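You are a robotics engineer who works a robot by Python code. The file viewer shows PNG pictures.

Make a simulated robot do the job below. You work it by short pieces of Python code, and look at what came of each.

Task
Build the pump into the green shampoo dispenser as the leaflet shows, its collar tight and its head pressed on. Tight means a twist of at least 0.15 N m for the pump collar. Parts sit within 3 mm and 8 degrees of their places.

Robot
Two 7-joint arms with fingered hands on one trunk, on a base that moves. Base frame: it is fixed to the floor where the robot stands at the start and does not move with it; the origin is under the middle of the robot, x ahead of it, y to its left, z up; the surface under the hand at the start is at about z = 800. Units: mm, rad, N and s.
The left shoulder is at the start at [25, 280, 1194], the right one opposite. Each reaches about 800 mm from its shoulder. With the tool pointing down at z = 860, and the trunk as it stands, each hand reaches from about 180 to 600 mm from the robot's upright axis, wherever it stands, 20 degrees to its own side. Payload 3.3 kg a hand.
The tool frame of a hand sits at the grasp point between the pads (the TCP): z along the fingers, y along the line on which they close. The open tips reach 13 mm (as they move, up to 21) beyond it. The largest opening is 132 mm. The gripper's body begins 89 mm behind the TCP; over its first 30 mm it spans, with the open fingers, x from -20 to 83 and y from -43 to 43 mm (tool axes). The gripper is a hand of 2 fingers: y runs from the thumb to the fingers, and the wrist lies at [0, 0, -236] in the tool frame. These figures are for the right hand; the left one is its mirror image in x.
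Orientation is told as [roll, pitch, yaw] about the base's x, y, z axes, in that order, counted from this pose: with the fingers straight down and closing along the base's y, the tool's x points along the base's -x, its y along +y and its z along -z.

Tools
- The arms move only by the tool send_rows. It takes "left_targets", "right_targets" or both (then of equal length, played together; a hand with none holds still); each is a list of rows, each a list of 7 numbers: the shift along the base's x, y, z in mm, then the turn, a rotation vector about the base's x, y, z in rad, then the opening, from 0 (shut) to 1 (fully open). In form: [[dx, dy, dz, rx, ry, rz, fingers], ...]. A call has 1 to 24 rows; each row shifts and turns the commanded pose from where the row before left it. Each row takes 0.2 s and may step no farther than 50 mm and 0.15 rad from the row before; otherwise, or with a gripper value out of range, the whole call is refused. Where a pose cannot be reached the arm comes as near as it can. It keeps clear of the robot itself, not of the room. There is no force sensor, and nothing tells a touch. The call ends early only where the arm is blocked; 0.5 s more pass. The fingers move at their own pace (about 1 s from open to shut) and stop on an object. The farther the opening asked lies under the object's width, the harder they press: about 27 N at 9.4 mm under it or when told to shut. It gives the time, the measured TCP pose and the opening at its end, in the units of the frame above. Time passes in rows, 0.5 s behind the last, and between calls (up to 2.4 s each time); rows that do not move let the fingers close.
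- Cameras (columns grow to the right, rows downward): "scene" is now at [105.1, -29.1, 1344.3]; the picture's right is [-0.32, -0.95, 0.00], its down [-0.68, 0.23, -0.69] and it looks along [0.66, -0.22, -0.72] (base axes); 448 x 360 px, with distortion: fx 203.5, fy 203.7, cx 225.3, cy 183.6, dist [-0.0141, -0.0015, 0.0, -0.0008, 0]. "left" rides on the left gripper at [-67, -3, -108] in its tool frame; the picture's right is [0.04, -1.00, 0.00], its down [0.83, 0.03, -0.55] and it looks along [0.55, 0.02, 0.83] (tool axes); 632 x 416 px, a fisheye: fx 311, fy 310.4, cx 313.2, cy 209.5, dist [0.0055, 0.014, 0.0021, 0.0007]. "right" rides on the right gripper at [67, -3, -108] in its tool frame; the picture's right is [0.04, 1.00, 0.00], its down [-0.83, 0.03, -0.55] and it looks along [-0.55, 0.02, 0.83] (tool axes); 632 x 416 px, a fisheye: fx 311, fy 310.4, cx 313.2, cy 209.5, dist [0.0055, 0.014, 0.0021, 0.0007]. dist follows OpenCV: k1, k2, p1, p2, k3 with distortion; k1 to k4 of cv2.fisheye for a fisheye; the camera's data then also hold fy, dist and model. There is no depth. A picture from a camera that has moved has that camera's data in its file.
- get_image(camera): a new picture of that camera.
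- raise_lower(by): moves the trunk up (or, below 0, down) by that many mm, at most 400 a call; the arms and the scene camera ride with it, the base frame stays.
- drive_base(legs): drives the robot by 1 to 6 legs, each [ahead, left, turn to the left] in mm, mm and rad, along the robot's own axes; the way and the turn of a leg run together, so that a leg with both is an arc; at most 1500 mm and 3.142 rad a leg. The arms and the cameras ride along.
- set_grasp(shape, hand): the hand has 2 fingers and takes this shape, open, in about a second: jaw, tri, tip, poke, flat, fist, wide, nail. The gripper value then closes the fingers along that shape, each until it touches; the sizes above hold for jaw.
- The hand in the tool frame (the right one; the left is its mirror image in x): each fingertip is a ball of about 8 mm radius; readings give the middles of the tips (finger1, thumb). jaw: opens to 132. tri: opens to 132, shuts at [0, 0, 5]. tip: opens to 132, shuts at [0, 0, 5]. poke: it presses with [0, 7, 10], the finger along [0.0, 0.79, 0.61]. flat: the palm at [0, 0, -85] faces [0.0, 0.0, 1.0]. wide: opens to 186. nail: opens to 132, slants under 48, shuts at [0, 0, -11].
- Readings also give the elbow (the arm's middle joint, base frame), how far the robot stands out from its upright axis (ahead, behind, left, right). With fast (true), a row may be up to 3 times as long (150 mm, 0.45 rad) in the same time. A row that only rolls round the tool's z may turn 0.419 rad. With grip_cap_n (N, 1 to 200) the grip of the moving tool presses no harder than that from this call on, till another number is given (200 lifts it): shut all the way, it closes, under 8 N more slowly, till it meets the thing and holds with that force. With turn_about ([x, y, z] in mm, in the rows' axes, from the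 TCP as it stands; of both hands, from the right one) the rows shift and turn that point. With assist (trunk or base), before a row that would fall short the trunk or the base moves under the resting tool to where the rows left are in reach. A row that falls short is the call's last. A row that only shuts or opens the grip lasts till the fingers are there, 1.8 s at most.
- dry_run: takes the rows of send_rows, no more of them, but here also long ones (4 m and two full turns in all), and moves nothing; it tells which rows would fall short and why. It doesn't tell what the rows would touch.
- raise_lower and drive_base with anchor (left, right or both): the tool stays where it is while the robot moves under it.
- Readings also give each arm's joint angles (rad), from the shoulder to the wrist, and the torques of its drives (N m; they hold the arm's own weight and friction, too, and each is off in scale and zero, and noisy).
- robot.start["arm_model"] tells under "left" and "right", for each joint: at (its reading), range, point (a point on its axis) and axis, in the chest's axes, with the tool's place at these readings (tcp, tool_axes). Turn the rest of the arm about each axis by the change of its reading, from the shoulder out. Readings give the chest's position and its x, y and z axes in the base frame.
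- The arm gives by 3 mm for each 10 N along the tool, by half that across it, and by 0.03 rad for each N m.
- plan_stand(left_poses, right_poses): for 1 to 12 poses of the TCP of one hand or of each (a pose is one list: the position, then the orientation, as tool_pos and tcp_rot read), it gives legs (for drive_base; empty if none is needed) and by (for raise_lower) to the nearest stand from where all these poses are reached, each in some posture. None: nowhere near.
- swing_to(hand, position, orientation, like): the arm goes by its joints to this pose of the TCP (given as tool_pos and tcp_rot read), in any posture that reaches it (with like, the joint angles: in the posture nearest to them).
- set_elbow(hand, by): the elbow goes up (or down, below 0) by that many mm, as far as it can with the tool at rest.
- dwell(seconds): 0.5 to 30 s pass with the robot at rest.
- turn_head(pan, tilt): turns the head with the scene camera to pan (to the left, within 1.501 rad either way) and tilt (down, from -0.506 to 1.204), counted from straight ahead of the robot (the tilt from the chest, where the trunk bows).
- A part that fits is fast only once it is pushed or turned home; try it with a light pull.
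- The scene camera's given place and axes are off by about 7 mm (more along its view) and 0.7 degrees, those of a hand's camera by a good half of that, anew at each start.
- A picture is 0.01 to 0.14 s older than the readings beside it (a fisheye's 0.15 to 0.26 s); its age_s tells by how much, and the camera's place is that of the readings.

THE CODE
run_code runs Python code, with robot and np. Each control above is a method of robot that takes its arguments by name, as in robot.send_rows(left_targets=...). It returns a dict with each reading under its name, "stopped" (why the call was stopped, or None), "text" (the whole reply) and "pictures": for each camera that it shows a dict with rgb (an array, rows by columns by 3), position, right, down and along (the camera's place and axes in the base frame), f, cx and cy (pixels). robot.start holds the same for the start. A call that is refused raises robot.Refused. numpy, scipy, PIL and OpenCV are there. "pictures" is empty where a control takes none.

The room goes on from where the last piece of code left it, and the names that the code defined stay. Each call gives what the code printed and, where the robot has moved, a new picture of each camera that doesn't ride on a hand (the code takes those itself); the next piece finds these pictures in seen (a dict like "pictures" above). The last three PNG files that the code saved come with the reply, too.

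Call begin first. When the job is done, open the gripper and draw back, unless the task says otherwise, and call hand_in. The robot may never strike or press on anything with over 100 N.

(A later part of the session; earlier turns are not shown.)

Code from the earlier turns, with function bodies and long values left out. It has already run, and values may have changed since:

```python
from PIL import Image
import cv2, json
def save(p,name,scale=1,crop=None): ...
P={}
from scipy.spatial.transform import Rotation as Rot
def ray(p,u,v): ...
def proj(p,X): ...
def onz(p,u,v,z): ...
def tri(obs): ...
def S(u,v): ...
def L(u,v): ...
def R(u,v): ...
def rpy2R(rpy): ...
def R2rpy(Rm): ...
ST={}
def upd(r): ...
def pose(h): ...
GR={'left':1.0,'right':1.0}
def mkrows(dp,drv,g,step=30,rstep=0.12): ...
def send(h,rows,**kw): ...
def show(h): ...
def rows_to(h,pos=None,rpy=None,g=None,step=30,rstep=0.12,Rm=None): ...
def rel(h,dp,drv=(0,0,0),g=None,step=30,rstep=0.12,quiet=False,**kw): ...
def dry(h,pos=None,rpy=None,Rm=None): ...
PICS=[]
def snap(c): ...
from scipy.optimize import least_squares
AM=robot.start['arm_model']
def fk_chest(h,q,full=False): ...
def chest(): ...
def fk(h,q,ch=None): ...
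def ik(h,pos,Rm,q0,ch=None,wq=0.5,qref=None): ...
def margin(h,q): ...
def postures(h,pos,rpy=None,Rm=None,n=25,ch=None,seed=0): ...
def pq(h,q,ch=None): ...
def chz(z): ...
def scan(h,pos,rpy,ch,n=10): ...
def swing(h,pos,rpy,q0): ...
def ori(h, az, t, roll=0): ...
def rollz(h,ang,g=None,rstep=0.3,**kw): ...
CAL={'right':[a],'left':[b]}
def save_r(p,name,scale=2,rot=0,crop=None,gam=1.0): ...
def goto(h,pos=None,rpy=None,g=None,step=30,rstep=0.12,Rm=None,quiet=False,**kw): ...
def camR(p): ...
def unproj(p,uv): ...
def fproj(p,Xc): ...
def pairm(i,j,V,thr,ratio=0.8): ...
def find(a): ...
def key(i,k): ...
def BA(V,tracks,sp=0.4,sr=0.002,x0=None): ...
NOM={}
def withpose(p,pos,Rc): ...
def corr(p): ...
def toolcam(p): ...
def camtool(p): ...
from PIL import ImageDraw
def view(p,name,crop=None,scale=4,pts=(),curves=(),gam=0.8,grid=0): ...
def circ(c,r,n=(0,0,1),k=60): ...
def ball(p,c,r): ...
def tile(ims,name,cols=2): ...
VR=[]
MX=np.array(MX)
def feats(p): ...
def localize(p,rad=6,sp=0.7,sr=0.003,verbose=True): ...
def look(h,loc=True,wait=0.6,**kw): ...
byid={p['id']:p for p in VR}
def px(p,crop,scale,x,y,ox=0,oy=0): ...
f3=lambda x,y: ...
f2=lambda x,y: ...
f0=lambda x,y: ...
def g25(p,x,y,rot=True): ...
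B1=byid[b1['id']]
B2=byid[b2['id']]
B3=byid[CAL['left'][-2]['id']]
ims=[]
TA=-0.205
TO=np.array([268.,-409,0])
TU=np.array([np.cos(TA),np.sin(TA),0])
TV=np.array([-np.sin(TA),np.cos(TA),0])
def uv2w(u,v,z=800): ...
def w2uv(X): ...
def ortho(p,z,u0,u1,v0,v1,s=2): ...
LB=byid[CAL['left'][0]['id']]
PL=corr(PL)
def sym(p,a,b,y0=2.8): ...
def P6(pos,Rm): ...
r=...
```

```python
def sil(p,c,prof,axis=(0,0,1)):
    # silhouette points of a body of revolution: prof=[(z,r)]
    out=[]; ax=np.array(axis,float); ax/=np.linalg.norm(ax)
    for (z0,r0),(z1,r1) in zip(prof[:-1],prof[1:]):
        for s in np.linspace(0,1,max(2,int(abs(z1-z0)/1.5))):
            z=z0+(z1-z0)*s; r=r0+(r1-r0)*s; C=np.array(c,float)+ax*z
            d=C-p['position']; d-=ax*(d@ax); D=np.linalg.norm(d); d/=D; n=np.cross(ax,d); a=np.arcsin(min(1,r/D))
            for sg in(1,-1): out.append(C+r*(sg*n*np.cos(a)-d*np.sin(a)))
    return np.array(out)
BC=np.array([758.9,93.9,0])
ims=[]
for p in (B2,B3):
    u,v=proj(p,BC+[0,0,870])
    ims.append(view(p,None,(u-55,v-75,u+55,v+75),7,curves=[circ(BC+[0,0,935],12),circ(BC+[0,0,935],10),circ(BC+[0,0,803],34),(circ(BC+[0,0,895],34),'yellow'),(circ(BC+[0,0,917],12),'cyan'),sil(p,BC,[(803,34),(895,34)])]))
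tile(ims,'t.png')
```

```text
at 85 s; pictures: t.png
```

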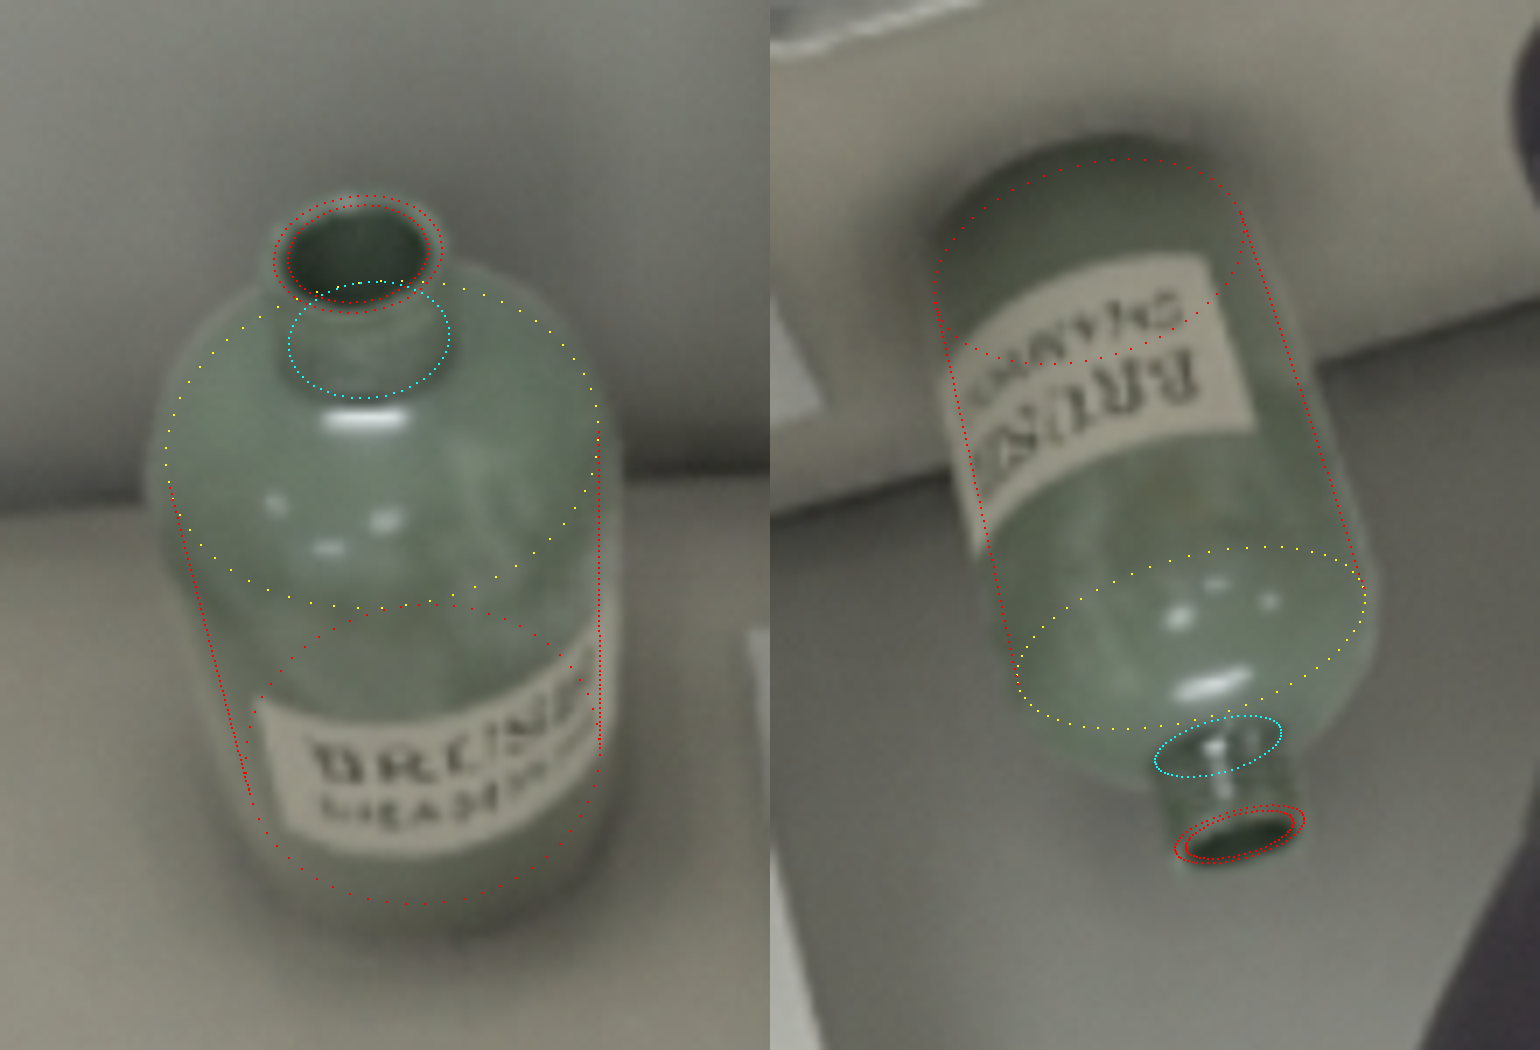

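```python
goto('right',[400,-330,1180],Rm=ori('right',0,0.7,np.pi))
swing('left',[440,300,1170],R2rpy(ori('left',0,1.1,0)),[0.2,0.1,0,2.1,0,-1.3,1.57])
print(ST['stands out'])
```

```text
right [ 401.  -331.1 1182. ] [0.0, -0.701, 0.001] w 131.1 q [0.159, -0.168, 0.298, 2.461, 0.051, -1.892, -1.96] elb [95.2, -236.1, 1158.5]
[-0.19, 0.2, 0.02, 2.36, -0.15, -1.06, 1.89] m 0.15 elb [  -7.6  340.7 1155. ]
ik err 0.003763807326937946
left [ 440.3  300.6 1169.7] [-0.003, -1.098, 0.002] w 131.8 q [-0.195, 0.248, 0.012, 2.375, -0.168, -1.065, 1.953] elb [-8.3, 351.7, 1156.2]
[457.0, 280.0, 409.0, 415.0]
at 89 s; pictures: scene
```

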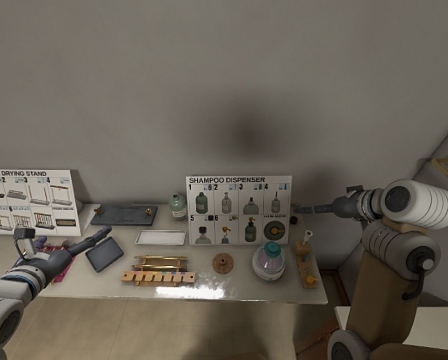

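```python
r=upd(robot.drive_base(legs=[[0,0,TA],[140,0,0]])); print(ST['robot x, y, heading'],w2uv([*ST['robot x, y, heading'][:2],0]))
r=upd(robot.raise_lower(by=-110)); print(ST['chest position'],ST['chest axes']); show('left'); show('right')
upd(robot.turn_head(pan=0,tilt=0.9))
pl=look('left',rad=12); pr=look('right',rad=12); view(pl,'l.png',scale=2)
```

```text
[137.2, -29.0, -0.207] [-205.4  345.4    0. ]
[139.7, -29.6, 1328.2] [[0.9791, -0.2034, -0.006], [0.2034, 0.9791, -0.0002], [0.0059, -0.001, 1.0]]
left [ 628.3  176.4 1061.8] [0.004, -1.097, -0.21] w 131.8 q [-0.192, 0.236, 0.019, 2.381, -0.171, -1.07, 1.941] elb [199.8, 313.2, 1043.9]
right [ 463.3 -433.5 1072.7] [-0.002, -0.704, -0.206] w 131.1 q [0.136, -0.045, 0.188, 2.459, 0.201, -1.892, -1.946] elb [165.8, -314.3, 1047.2]
loc left 191 inl 155 med 0.48 [ 0.3  1.2 -0.2 -1.8 -0.7  1.4]
loc right 182 inl 167 med 0.29 [ 0.1 -1.2 -1.4  0.1  0.8 -0.5]
at 96 s; pictures: scene, l.png
```

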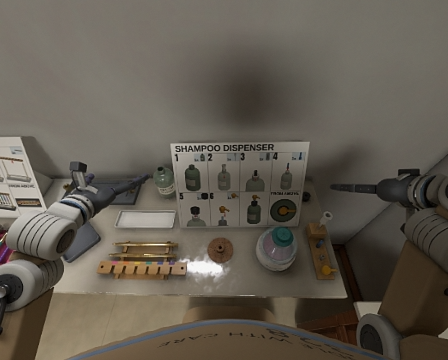

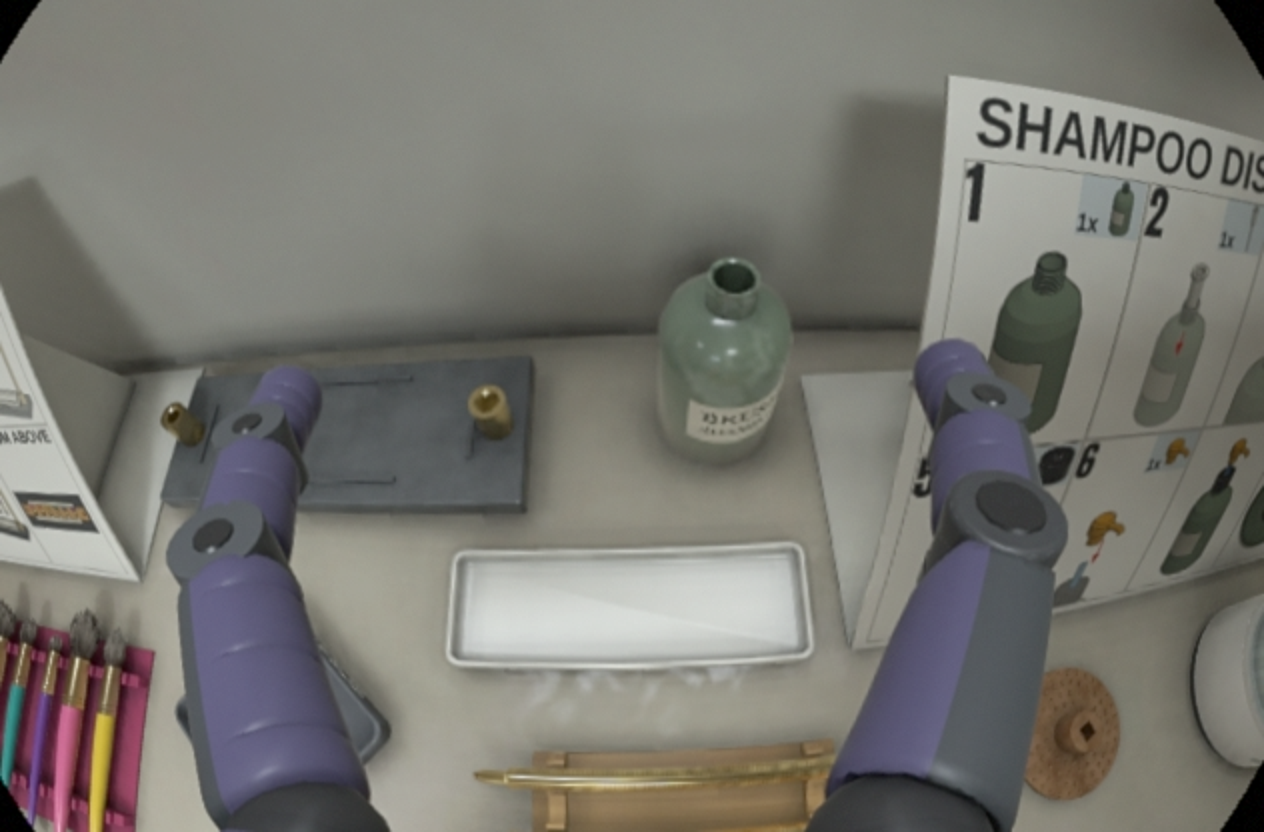

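```python
BC=np.array([758.9,93.9,0])
RG=ori('left',TA-0.38,1.25,0); zt=RG[:,2]
PG=BC+[0,0,878]-3*zt
q,e=ik('left',PG,RG,ST['left_joint angles']); pq('left',q); print(e, fk('left',q)[2])
pre=PG-100*zt
goto('left',pre+[0,0,40],Rm=RG,g=0.82)
goto('left',pre,Rm=RG)
pl=look('left'); print(ST['left_fingertips'])
view(pl,'l.png',scale=2,curves=[circ(BC+[0,0,936],13),sil(pl,BC,[(803,37.5),(890,37.5)]),(circ(BC+[0,0,878],37.5),'yellow')])
```

```text
[0.31, 0.24, -0.17, 0.97, -0.36, 0.07, 1.73] m 0.64 elb [ 336.4  283.2 1067. ]
0.006795481867628491 [[ 198.5  178.3 1328.7]
 [ 211.9  242.9 1328.6]
 [ 241.7  258.1 1247.9]
 [ 336.4  283.2 1067. ]
 [ 514.6  254.8  980.5]
 [ 569.6  219.4  953.5]
 [ 613.1  190.5  936.1]]
left [678.1 146.8 949.7] [-0.002, -1.252, -0.586] w 107.0 q [-0.094, 0.414, -0.014, 1.691, -0.421, -0.173, 1.967] elb [239.7, 354.8, 1062.7]
left [678.7 150.  910.6] [-0.006, -1.25, -0.575] w 107.0 q [-0.075, 0.379, -0.042, 1.529, -0.386, -0.059, 1.88] elb [244.3, 343.9, 1058.3]
loc: few 7
[[-0.4, 62.1, 6.1], [0.0, -62.1, 5.0]]
at 100 s; pictures: scene, l.png
```

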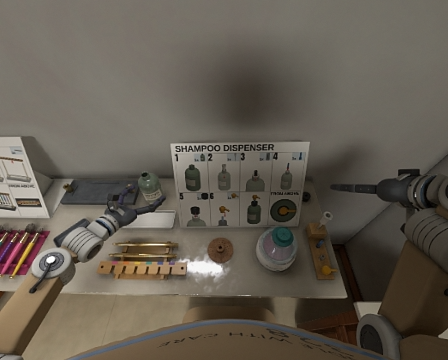

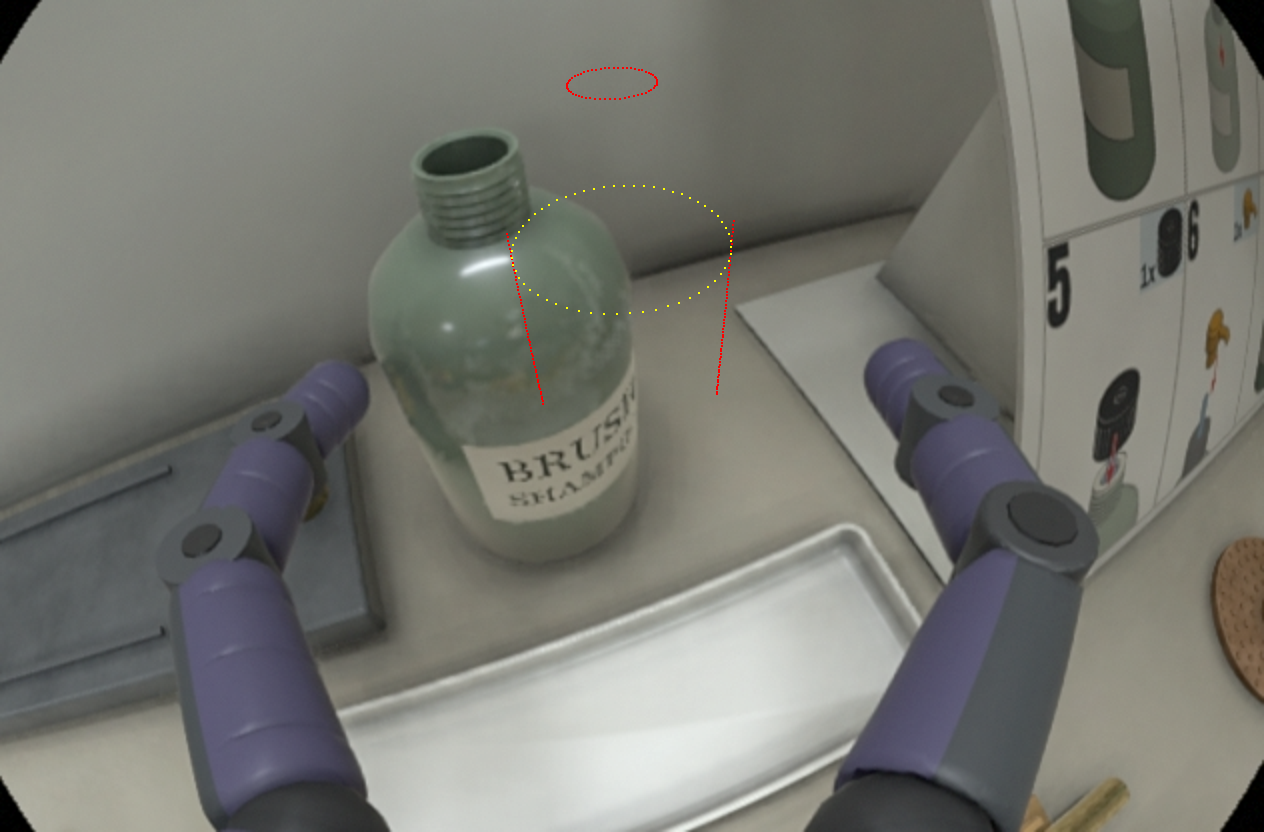

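```python
pl0=pl
pl1=look('left',wait=2.0,loc=False)
print('change',np.abs(np.asarray(pl1['rgb']).astype(float)-np.asarray(pl0['rgb'])).mean(), np.abs(cv2.GaussianBlur(np.asarray(pl1['rgb']).astype(float)-np.asarray(pl0['rgb']),(7,7),2)).max())
print('mouth on z=936',onz(pl1,465/2,155/2,936),w2uv(onz(pl1,465/2,155/2,936)))
MOK=np.linalg.norm(MX[:,:2]-[759,94],axis=1)>50
rel('left',-40*zt+[0,0,60])
pl2=look('left')
view(pl2,'l.png',scale=2,grid=20,pts=[onz(pl1,465/2,155/2,936),[729.1,32.3,1063.9],[581.5,56.8,806.7],[769.1,24,802.6]])
```

```text
change 5.4313686708860756 12.667980590472197
mouth on z=936 [743.7 145.4 936. ] [352.9 639.7 936. ]
left [647.8 169.  984. ] [-0.009, -1.25, -0.571] w 107.0 q [-0.236, 0.49, 0.072, 1.913, -0.443, -0.23, 2.089] elb [210.0, 388.2, 1073.6]
loc left 49 inl 30 med 0.68 [ 0.3  1.6 -0.6 -3.   0.6  0.7]
at 104 s; pictures: scene, l.png
```

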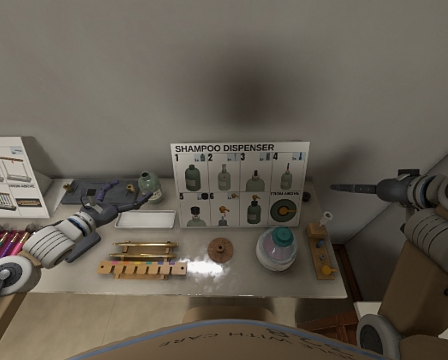

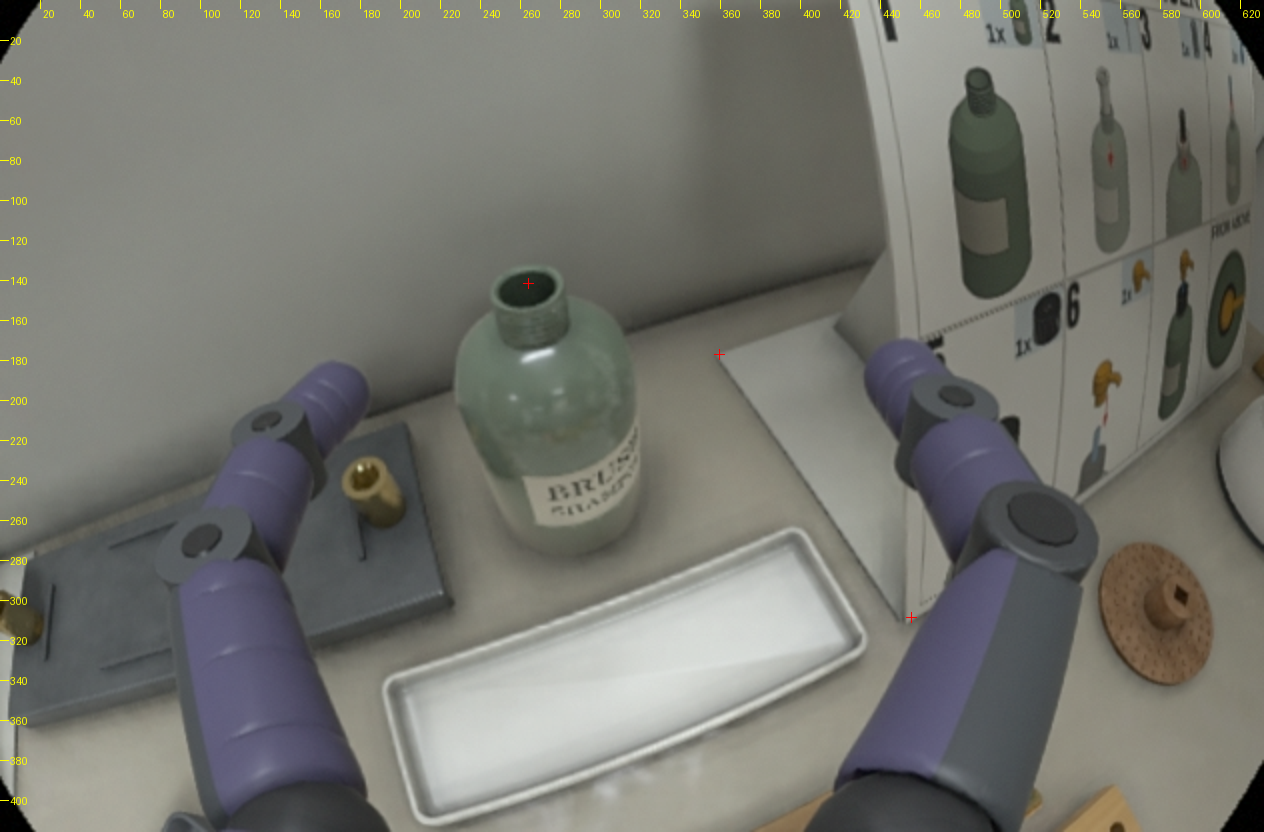

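```python
X,res=tri([(pl1,465/2-.25,155/2-.25),(pl2,527.5/2-.25,289/2-.25)]); print(X,res)
BC=np.array([X[0],X[1],0])
print('socket',tri([(pl2,365/2,472/2),g25(B2,473,469,False),g25(B1,570,370,False)]))
RG=ori('left',TA-0.2,1.25,0); zt=RG[:,2]
PG=BC+[0,0,880]-3*zt
goto('left',PG-85*zt,Rm=RG)
pl=look('left'); print(ST['left_fingertips'])
def bottle_curves(p,BC): return [circ(BC+[0,0,936],13),sil(p,BC,[(803,37.5),(890,37.5)]),(circ(BC+[0,0,878],37.5),'yellow')]
view(pl,'l.png',scale=2,curves=bottle_curves(pl,BC))
```

```text
[738.1 147.8 939. ] [0.6, 0.6]
socket (array([771.9, 233.8, 852.2]), [0.7, 0.6, 0.6])
left [660.3 181.9 906.3] [0.015, -1.249, -0.424] w 107.0 q [-0.213, 0.304, 0.01, 1.646, -0.227, -0.119, 1.836] elb [200.7, 332.2, 1049.4]
loc left 13 inl 7 med 0.94 [-0.8  0.8 -0.2 -1.9 -0.4 -0.5]
[[-0.4, 62.1, 6.1], [0.0, -62.1, 5.0]]
at 106 s; pictures: scene, l.png
```

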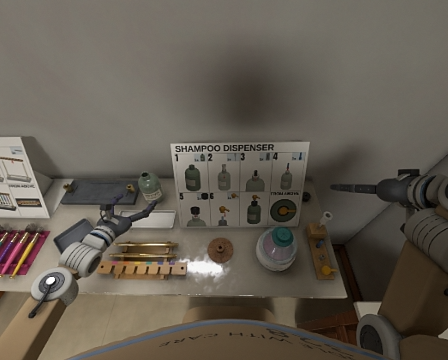

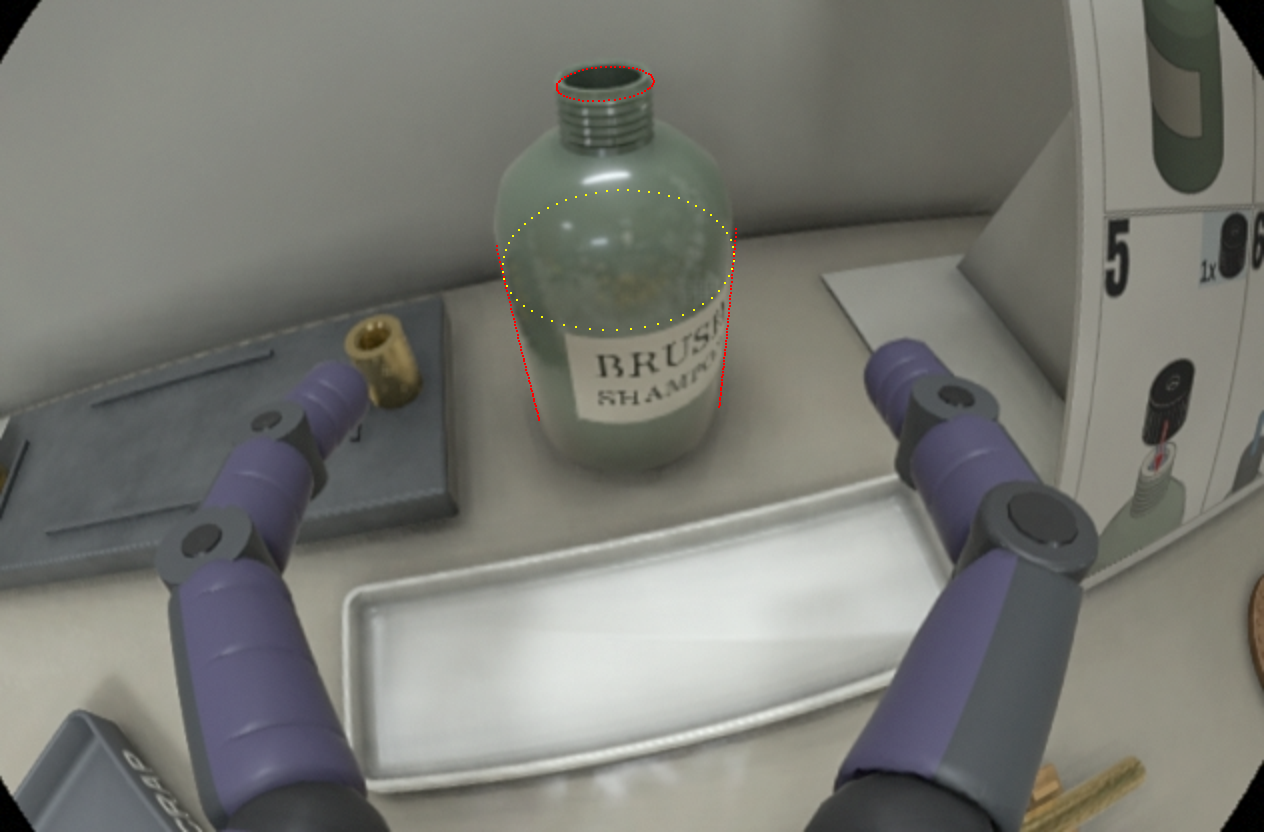

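```python
goto('left',PG,Rm=RG,step=15)
pl=look('left',loc=False); show('left')
p,Rm=pose('left'); tips=[p+Rm@t for t in np.array(ST['left_fingertips'])]; print(tips,(tips[0]+tips[1])/2)
view(pl,'l.png',scale=2,curves=bottle_curves(pl,BC),pts=tips)
```

```text
left [734.5 148.4 882.9] [-0.008, -1.252, -0.404] w 107.0 q [0.096, 0.234, -0.066, 1.257, -0.222, -0.04, 1.763] elb [278.9, 294.1, 1048.5]
left [734.3 148.6 882.8] [-0.008, -1.25, -0.402] w 107.0 q [0.094, 0.234, -0.066, 1.258, -0.222, -0.042, 1.763] elb [278.9, 294.1, 1048.5]
[array([764.5, 203.2, 881.1]), array([713.9,  89.7, 881.4])] [739.2 146.5 881.2]
at 108 s; pictures: scene, l.png
```

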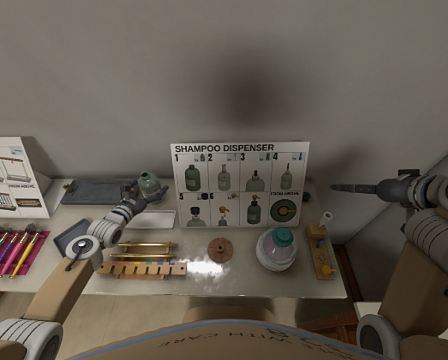

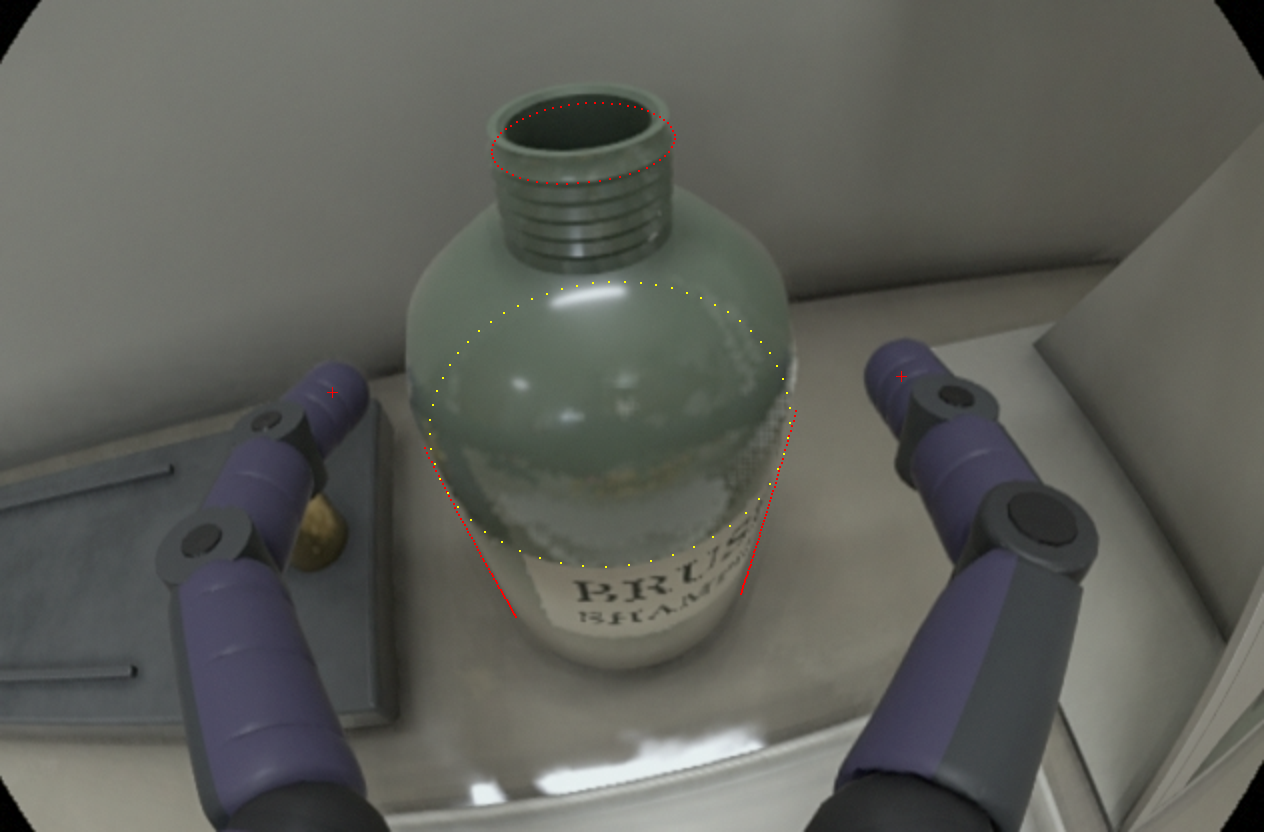

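```python
plp=corr(PICS[-2]); 
X,res=tri([(pl1,465/2-.25,155/2-.25),(pl2,527.5/2-.25,289/2-.25),(plp,604/2-.25,77.5/2-.25),(pl,579/2-.25,122/2-.25)]); print(X,res)
X2,res=tri([(plp,604/2-.25,77.5/2-.25),(pl,579/2-.25,122/2-.25)]); print(X2,res)
BC=np.array([X[0],X[1],0])
def bottle_curves(p,BC,zt=939,R=37): return [circ(BC+[0,0,zt],12.7),sil(p,BC,[(805,R),(895,R)]),(circ(BC+[0,0,805],R),'yellow'),(circ(BC+[0,0,895],R),'yellow'),(circ(BC+[0,0,zt-20],12.7),'cyan')]
view(pl,'l.png',(180,20,420,350),scale=3,curves=bottle_curves(pl,BC))
```

```text
[738.8 147.4 938.3] [0.6, 0.7, 0.7, 0.4]
[735.3 148.6 939.7] [0.5, 0.5]
at 108 s; pictures: l.png
```

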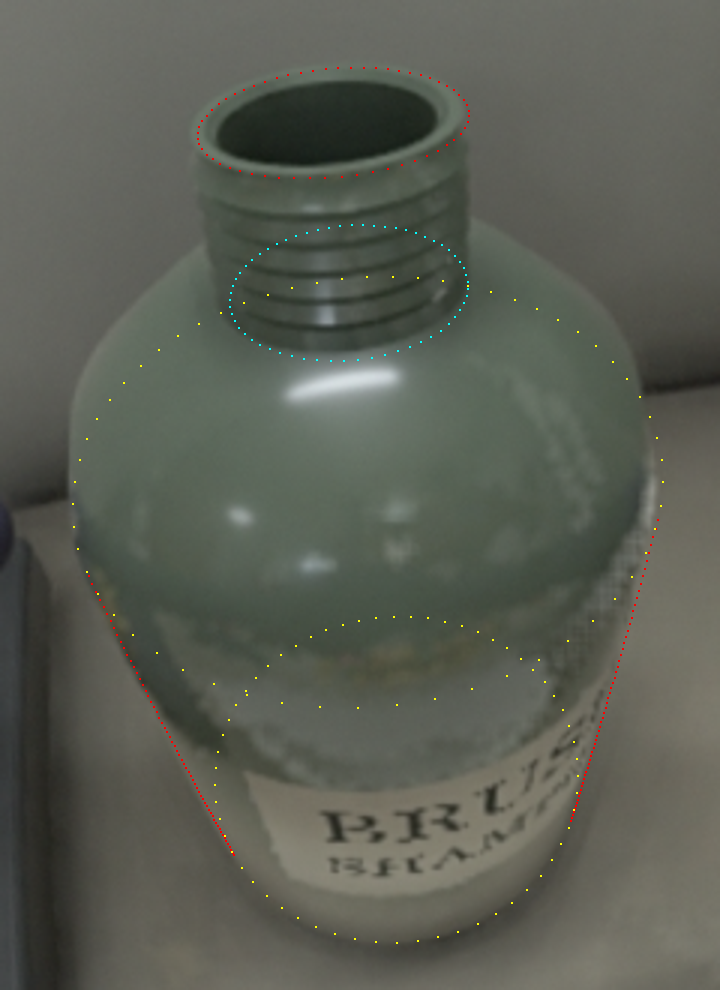

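```python
rel('left',[0,0,0],g=0.63)
rel('left',[0,0,0],g=0.0,grip_cap_n=7); print(ST['left_fingertips'])
rel('left',[0,0,0],g=0.0,grip_cap_n=200); print(ST['left_fingertips'])
pa=look('left',loc=False); tq0=np.array(ST['left_joint torques']); Pg,Rg=pose('left')
rel('left',[0,0,20],step=5)
pb=look('left',loc=False); print(tq0,ST['left_joint torques'],ST['left_fingertips'],ST['left_gripper_width'])
tile([view(pa,None,(130,10,500,400),scale=2,curves=bottle_curves(pa,BC)),view(pb,None,(130,10,500,400),scale=2,curves=bottle_curves(pa,BC+pose('left')[0]-Pg))],'t.png')
```

```text
left [734.2 148.7 882.8] [-0.008, -1.25, -0.402] w 82.5 q [0.094, 0.234, -0.066, 1.258, -0.222, -0.042, 1.763] elb [278.9, 294.1, 1048.5]
left [734.4 148.9 882.7] [-0.008, -1.25, -0.402] w 67.9 q [0.094, 0.234, -0.066, 1.257, -0.222, -0.042, 1.765] elb [278.9, 294.1, 1048.5]
[[-0.1, 40.9, 4.7], [0.9, -42.7, 4.4]]
left [734.2 148.6 882.6] [-0.009, -1.25, -0.402] w 65.2 q [0.094, 0.234, -0.066, 1.257, -0.222, -0.042, 1.765] elb [278.9, 294.1, 1048.5]
[[0.3, 39.6, 4.7], [0.5, -42.1, 5.0]]
left [733.8 148.2 901.4] [-0.008, -1.249, -0.402] w 65.3 q [0.072, 0.243, -0.052, 1.358, -0.234, -0.119, 1.785] elb [275.3, 300.1, 1046.9]
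[ 8.   3.5  3.4  5.9  0.   0.9 -0.1] [9.69, 3.56, 3.75, 7.29, 0.24, 1.64, -0.07] [[0.3, 39.6, 4.7], [0.0, -42.3, 3.4]] 65.3
at 114 s; pictures: scene, t.png
```

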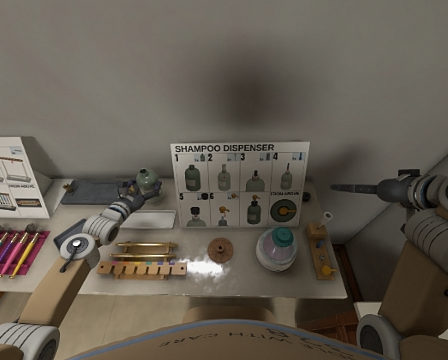

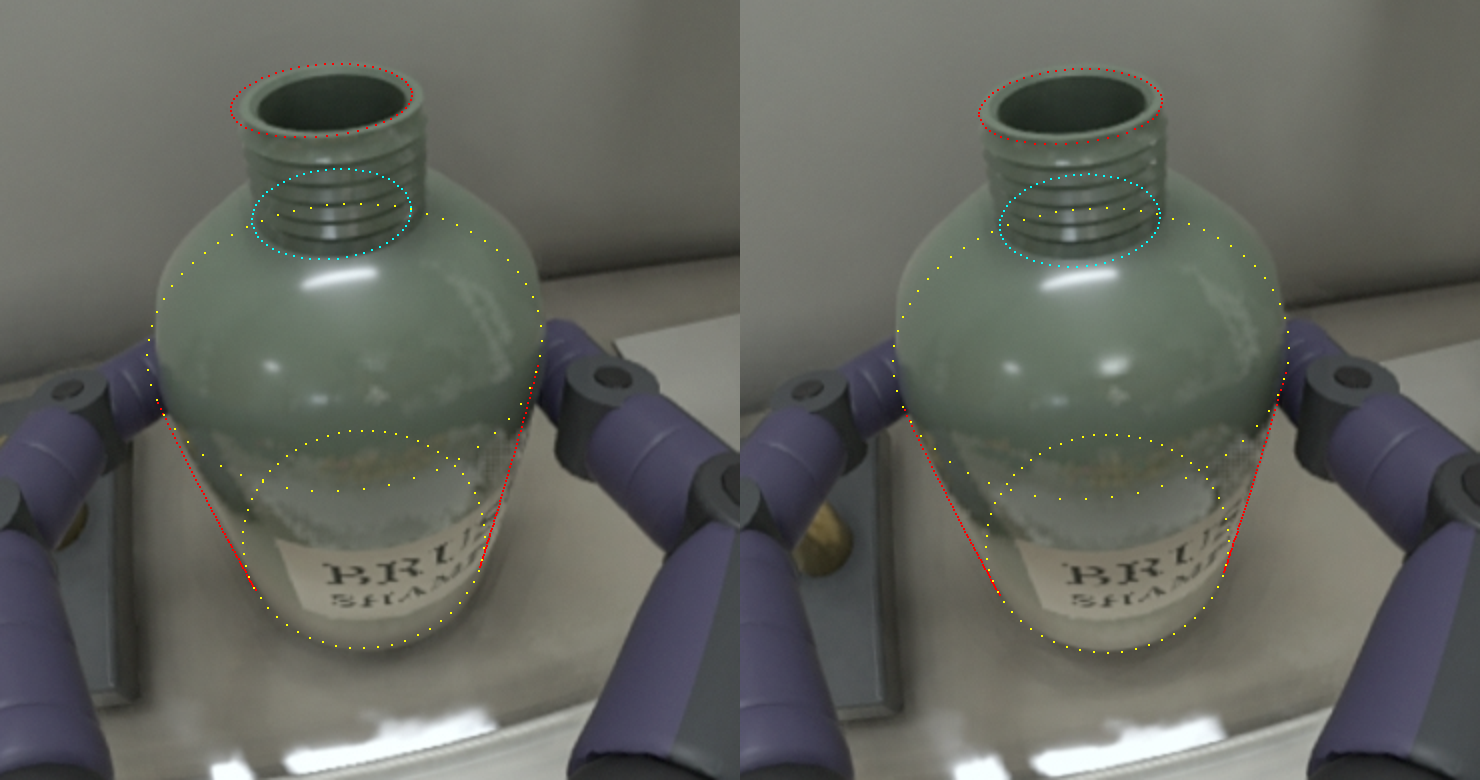

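```python
rel('left',[0,0,45],step=12)
rel('left',-110*TU,step=15)
SPOT=uv2w(60,322,0); print(SPOT)
def chs(u,z,v=345): return (uv2w(u+3,v,z),np.stack([TU,TV,[0,0,1]],1))
def best(h,pos,Rm,ch,q7=None):
    rg=np.array(AM[h]['range']); out=[]
    for q0 in ([0.4,0.1,0,1.5,0,-1.4],[0.8,0.5,-1,1.5,-1,-0.8],[1.4,0.5,-1.6,1.5,-1.2,0]):
        q=np.r_[q0,0 if q7 is None else q7]
        def f(q):
            p,RR,_=fk(h,q,ch); m=margin(h,q)
            return np.r_[p-pos,300*Rot.from_matrix(RR@Rm.T).as_rotvec(),3*np.maximum(0,0.6-m[:6])**2*3]
        s=least_squares(f,q,bounds=(rg[:,0],rg[:,1]),max_nfev=40)
        out.append((round(float(margin(h,s.x)[:6].min()),2) if np.linalg.norm(s.fun[:6])<2 else -1,s.x))
    return out
for u in (-346,-280):
  for z in (1330,1400,1470):
    ch=chs(u,z); line=f'{u} {z}: '
    for nm,h,pos,Rm in [('head','right',uv2w(67,56,825),ori('right',TA,0,np.pi)),('body','right',uv2w(194,54,915),ori('right',TA,0,np.pi)),('bodyup','right',uv2w(194,54,1050),ori('right',TA,0,np.pi)),('spot940','right',SPOT+[0,0,940],ori('right',TA,0,np.pi)),('spot1080','right',SPOT+[0,0,1080],ori('right',TA,0,np.pi)),('hold','left',SPOT+[0,0,875],ori('left',TA-0.9,1.4,0))]:
        o=best(h,pos,Rm,ch,-1.5 if h=='right' else 1.5); line+=f'{nm} {[x[0] for x in o]} '
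    print(line)
```

```text
left [735.3 148.3 946.7] [-0.005, -1.248, -0.402] w 65.3 q [0.047, 0.262, -0.021, 1.555, -0.272, -0.281, 1.845] elb [271.8, 307.2, 1050.8]
left [627.1 171.  947.2] [-0.007, -1.249, -0.4] w 65.3 q [-0.342, 0.284, 0.04, 1.911, -0.227, -0.26, 1.859] elb [165.8, 336.9, 1059.6]
[ 392.3 -106.     0. ]
-346 1330: head [0.39, 0.21, 0.5] body [0.46, 0.46, -1] bodyup [0.03, 0.26, 0.0] spot940 [0.08, 0.08, 0.13] spot1080 [-1, -1, 0.17] hold [0.56, 0.59, 0.65] 
-346 1400: head [0.51, 0.55, 0.51] body [-1, -1, -1] bodyup [0.4, 0.4, -1] spot940 [0.11, 0.11, 0.12] spot1080 [-1, -1, 0.16] hold [0.38, 0.38, 0.38] 
-346 1470: head [-1, -1, -1] body [-1, -1, -1] bodyup [0.46, 0.46, -1] spot940 [0.08, 0.08, 0.08] spot1080 [0.08, 0.08, 0.13] hold [-1, -1, -1] 
-280 1330: head [0.27, 0.45, 0.52] body [0.17, 0.16, 0.4] bodyup [-1, -1, 0.32] spot940 [-1, -1, 0.22] spot1080 [-1, -1, 0.26] hold [0.58, 0.63, 0.72] 
-280 1400: head [0.51, 0.38, 0.46] body [0.47, 0.46, 0.36] bodyup [-1, -1, 0.37] spot940 [0.16, 0.16, 0.2] spot1080 [-1, -1, 0.24] hold [0.51, 0.53, 0.54] 
-280 1470: head [0.54, 0.67, 0.62] body [0.44, 0.44, -1] bodyup [0.19, 0.18, 0.42] spot940 [0.2, 0.2, 0.21] spot1080 [-1, -1, 0.22] hold [-1, -1, -1]
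at 117 s; pictures: scene
```

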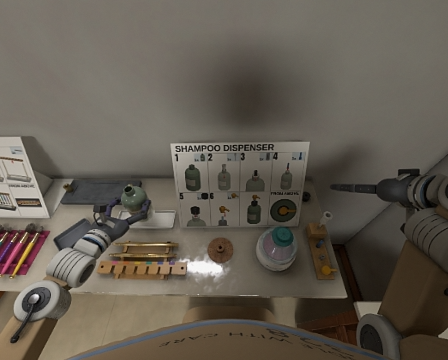

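```python
for u,v,z in [(-300,400,1350),(-300,400,1400),(-300,450,1350),(-300,450,1400),(-270,430,1400),(-300,450,1470)]:
    ch=chs(u,z,v); line=f'{u} {v} {z}: '
    for nm,h,pos,Rm in [('head','right',uv2w(67,56,825),ori('right',TA,0,np.pi)),('body','right',uv2w(194,54,915),ori('right',TA,0,np.pi)),('bodyup','right',uv2w(194,54,1020),ori('right',TA,0,np.pi)),('spot940','right',SPOT+[0,0,940],ori('right',TA,0,np.pi)),('spot1080','right',SPOT+[0,0,1070],ori('right',TA,0,np.pi)),('hold','left',SPOT+[0,0,875],ori('left',TA-1.1,1.4,0))]:
        o=best(h,pos,Rm,ch,-1.5 if h=='right' else 1.5); line+=f'{nm} {[x[0] for x in o]} '
    print(line)
```

```text
-300 400 1350: head [0.38, 0.21, 0.51] body [0.37, 0.42, 0.4] bodyup [-1, 0.32, 0.32] spot940 [0.02, 0.02, 0.37] spot1080 [-1, -1, 0.4] hold [0.51, 0.54, 0.56] 
-300 400 1400: head [0.52, 0.45, 0.5] body [0.55, 0.54, 0.14] bodyup [0.13, 0.14, 0.36] spot940 [0.19, 0.19, 0.36] spot1080 [-1, -1, 0.39] hold [0.3, 0.3, 0.3] 
-300 450 1350: head [0.41, 0.27, 0.53] body [0.42, 0.49, 0.31] bodyup [0.02, -1, 0.3] spot940 [-1, -1, 0.44] spot1080 [-1, -1, 0.45] hold [0.4, 0.4, 0.4] 
-300 450 1400: head [0.56, 0.41, 0.55] body [0.59, 0.52, 0.0] bodyup [0.26, 0.18, 0.34] spot940 [0.15, 0.15, 0.45] spot1080 [-1, -1, 0.44] hold [-1, -1, -1] 
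-270 430 1400: head [0.52, 0.4, 0.52] body [0.46, 0.43, 0.43] bodyup [0.06, 0.38, 0.38] spot940 [0.13, 0.13, 0.44] spot1080 [-1, -1, 0.46] hold [0.28, 0.28, 0.28] 
-300 450 1470: head [0.58, 0.47, 0.37] body [-1, -1, -1] bodyup [0.51, 0.55, 0.22] spot940 [0.31, 0.33, 0.34] spot1080 [-1, -1, 0.44] hold [-1, -1, -1]
at 117 s; pictures: none, as the robot has not moved
```

```python
r=upd(robot.drive_base(legs=[[-85,75,0]])); print(w2uv([*ST['robot x, y, heading'][:2],0]),ST['robot x, y, heading'])
r=upd(robot.raise_lower(by=25)); print(ST['chest position']); show('left'); show('right')
off=Rg.T@(BC+[0,0,800]-Pg)   # bottle base centre in the tool frame
print(off)
RP=Rot.from_rotvec([0,0,-0.65]).as_matrix()@Rg
PP=SPOT+[0,0,800]-RP@off
print(PP,w2uv(PP),R2rpy(RP))
dry('left',PP+[0,0,65],Rm=RP)
q,e=ik('left',PP,RP,ST['left_joint angles']); pq('left',q); print(e,[w2uv(x) for x in fk('left',q)[2][3:]])
```

```text
[-288.5  416.3    0. ] [70.3, 57.3, -0.204]
[73.2, 60.6, 1353.4]
left [559.  260.8 972. ] [-0.006, -1.25, -0.402] w 65.3 q [-0.337, 0.19, 0.14, 1.906, -0.34, -0.267, 1.801] elb [88.3, 403.5, 1074.4]
right [ 395.2 -344.9 1097.8] [-0.002, -0.705, -0.204] w 131.1 q [0.12, 0.012, 0.138, 2.457, 0.276, -1.887, -1.941] elb [94.5, -238.7, 1068.4]
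[76.9  1.  30.4]
[ 389.3 -102.4  882.6] [ 56.4 324.9 882.6] [-0.  -1.2 -1.1]
every row is in reach
left fingertips at the last pose, as now bent (base frame): [[425.0, -87.0, 946.0], [354.0, -127.0, 946.0]]
[-0.14, -0.17, -0.46, 1.27, -0.31, -0.06, 1.24] m 0.23 elb [ 117.4  274.8 1068.5]
0.0020646734885583235 [array([-286.6,  638.9, 1068.5]), array([-136.7,  544.9,  975.3]), array([-90.7, 494.2, 957.1]), array([-56.5, 454.8, 939.8])]
at 120 s; pictures: scene
```

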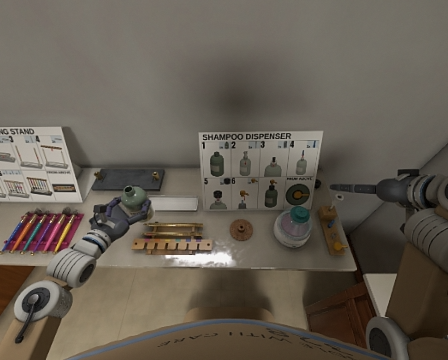

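```python
goto('left',PP+[0,0,75],Rm=RP,step=18)
goto('left',PP+[0,0,30],Rm=RP,step=15)
pb=look('left')
p,Rm=pose('left'); bc=p+Rm@off; print(bc,w2uv(bc))
view(pb,'l.png',scale=2,curves=bottle_curves(pb,bc-[0,0,800])+[(circ(SPOT+[0,0,800],37),'lime')])
```

```text
left [ 388.9 -102.3  959.1] [-0.017, -1.25, -1.042] w 65.3 q [-0.229, -0.127, -0.541, 1.665, -0.26, -0.346, 1.333] elb [94.9, 287.8, 1071.0]
left [ 388.6 -101.1  911.8] [0.002, -1.245, -1.059] w 65.3 q [-0.185, -0.127, -0.525, 1.457, -0.262, -0.18, 1.304] elb [106.9, 285.4, 1071.1]
loc left 102 inl 86 med 0.47 [ 0.2  0.9 -0.  -0.4  1.2  0. ]
[ 391.4 -103.9  829.4] [ 58.7 323.8 829.4]
at 127 s; pictures: scene, l.png
```

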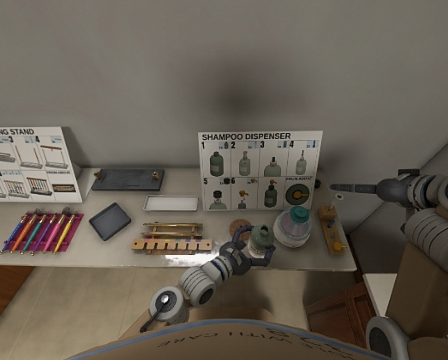

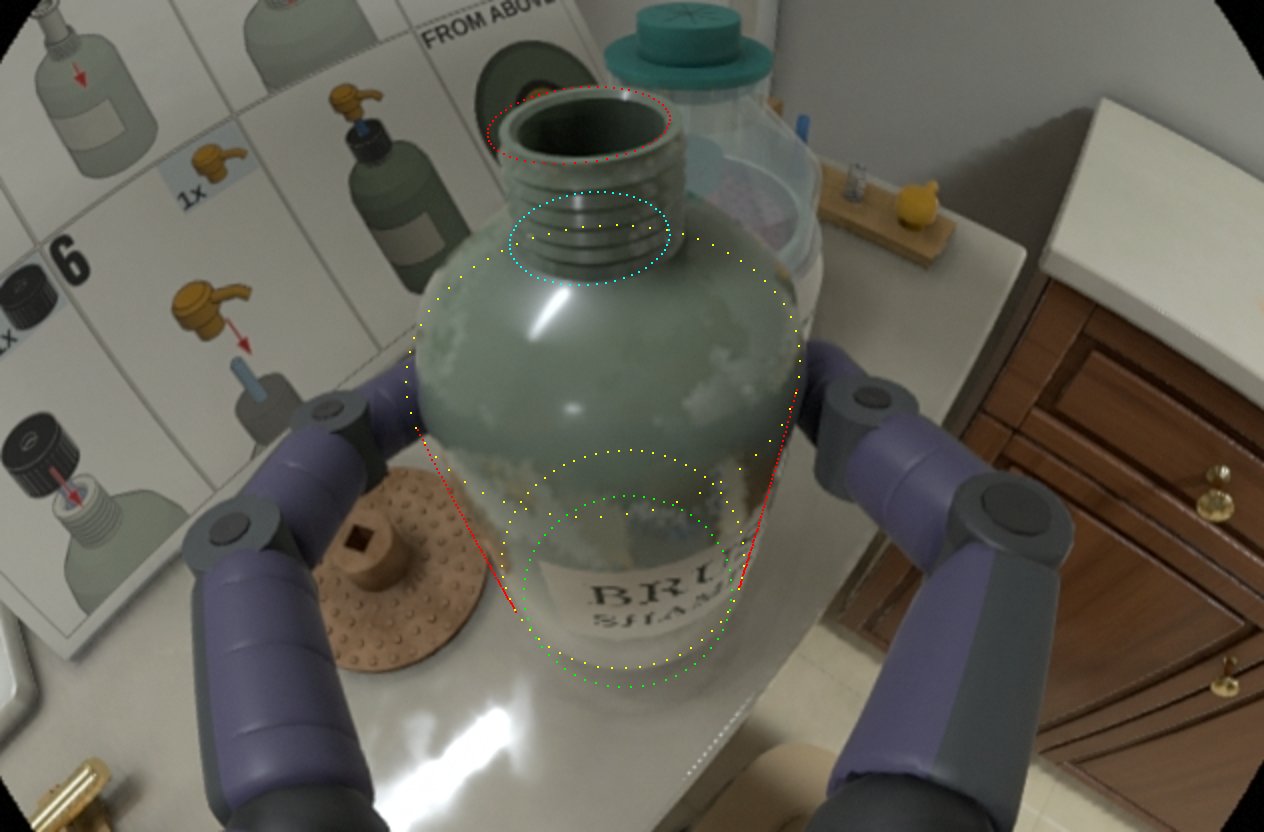

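```python
rel('left',5*TU+[0,0,-22],step=8); print(ST['left_joint torques'])
for k in range(7):
    rel('left',[0,0,-1.5],quiet=True); print(ST['left_tool_pos'],ST['left_tcp_rot'],ST['left_joint torques'])
    if ST['left_joint torques'][5]<0.85: break
```

```text
left [ 394.5 -103.8  890.5] [0.004, -1.244, -1.058] w 65.3 q [-0.14, -0.138, -0.515, 1.33, -0.267, -0.098, 1.295] elb [118.9, 280.1, 1064.2]
[4.15, -6.4, -0.11, 7.3, -0.9, 1.5, -0.11]
[394.0, -103.0, 888.5] [0.002, -1.244, -1.058] [5.01, -6.37, 0.06, 6.97, -0.96, 1.64, -0.1]
[393.7, -102.8, 887.8] [0.002, -1.245, -1.061] [5.09, -6.34, 0.02, 6.89, -1.0, 1.6, -0.1]
[392.4, -103.1, 884.6] [0.002, -1.243, -1.061] [5.16, -6.23, 0.3, 6.95, -1.03, 1.65, -0.09]
[394.1, -103.0, 883.1] [0.001, -1.241, -1.056] [5.11, -6.48, 0.41, 6.81, -1.04, 1.6, -0.11]
[394.3, -103.1, 882.9] [0.001, -1.243, -1.056] [4.42, -5.55, 0.52, 6.34, -0.93, 1.25, -0.08]
[394.3, -103.1, 882.7] [-0.002, -1.246, -1.056] [3.72, -4.54, 0.81, 4.84, -0.67, 0.69, -0.14]
at 131 s; pictures: scene
```

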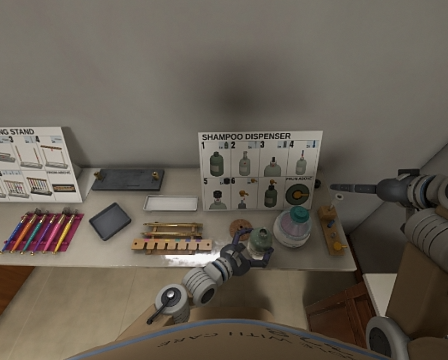

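```python
rel('left',[0,0,0.5],quiet=True)
rel('left',[0,0,0],g=0.62,quiet=True); rel('left',[0,0,0],g=0.9,quiet=True)
v1=look('left')
p,Rm=pose('left'); zt=Rm[:,2]
rel('left',-70*zt+[0,0,15],step=20)
v2=look('left')
def campose(h,campos,Rm):
    return np.array(campos)-Rm@NOM[h][0]
BC=np.array([397.5,-106.5,0])
azv=TA-1.35; RV=ori('left',azv,1.5,0); dirv=np.array([np.cos(azv),np.sin(azv),0])
PV=campose('left',BC-150*dirv+[0,0,985],RV); print(PV,w2uv(PV))
goto('left',PV-30*dirv,Rm=RV,g=1.0)
goto('left',PV,Rm=RV)
v3=look('left')
tile([view(v,None,(200,0,420,330),2.5,grid=20,curves=bottle_curves(v,BC)) for v in (v1,v2,v3)],'t.png',3)
```

```text
loc left 44 inl 33 med 0.46 [-0.2  0.1  0.4  0.5  1.5 -1.1]
left [361.  -45.  918.8] [0.0, -1.251, -1.056] w 118.9 q [-0.342, 0.007, -0.482, 1.674, -0.325, -0.176, 1.349] elb [72.0, 336.1, 1070.8]
loc left 96 inl 83 med 0.42 [-1.4  0.2 -0.3 -0.6 -1.  -0.7]
[399.8 -59.7 910.5] [ 57.9 368.8 910.5]
left [399.9 -31.1 910.2] [0.027, -1.498, -1.588] w 131.5 q [0.309, 0.194, -0.637, 0.902, -0.901, 0.522, 1.395] elb [259.5, 346.3, 1086.5]
left [400.5 -59.6 911.2] [0.013, -1.502, -1.56] w 131.5 q [0.339, 0.122, -0.661, 0.834, -0.86, 0.513, 1.388] elb [260.8, 328.0, 1090.2]
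loc left 69 inl 60 med 0.53 [ 0.6  1.6 -1.1 -2.4  0.7 -0.1]
at 139 s; pictures: scene, t.png
```

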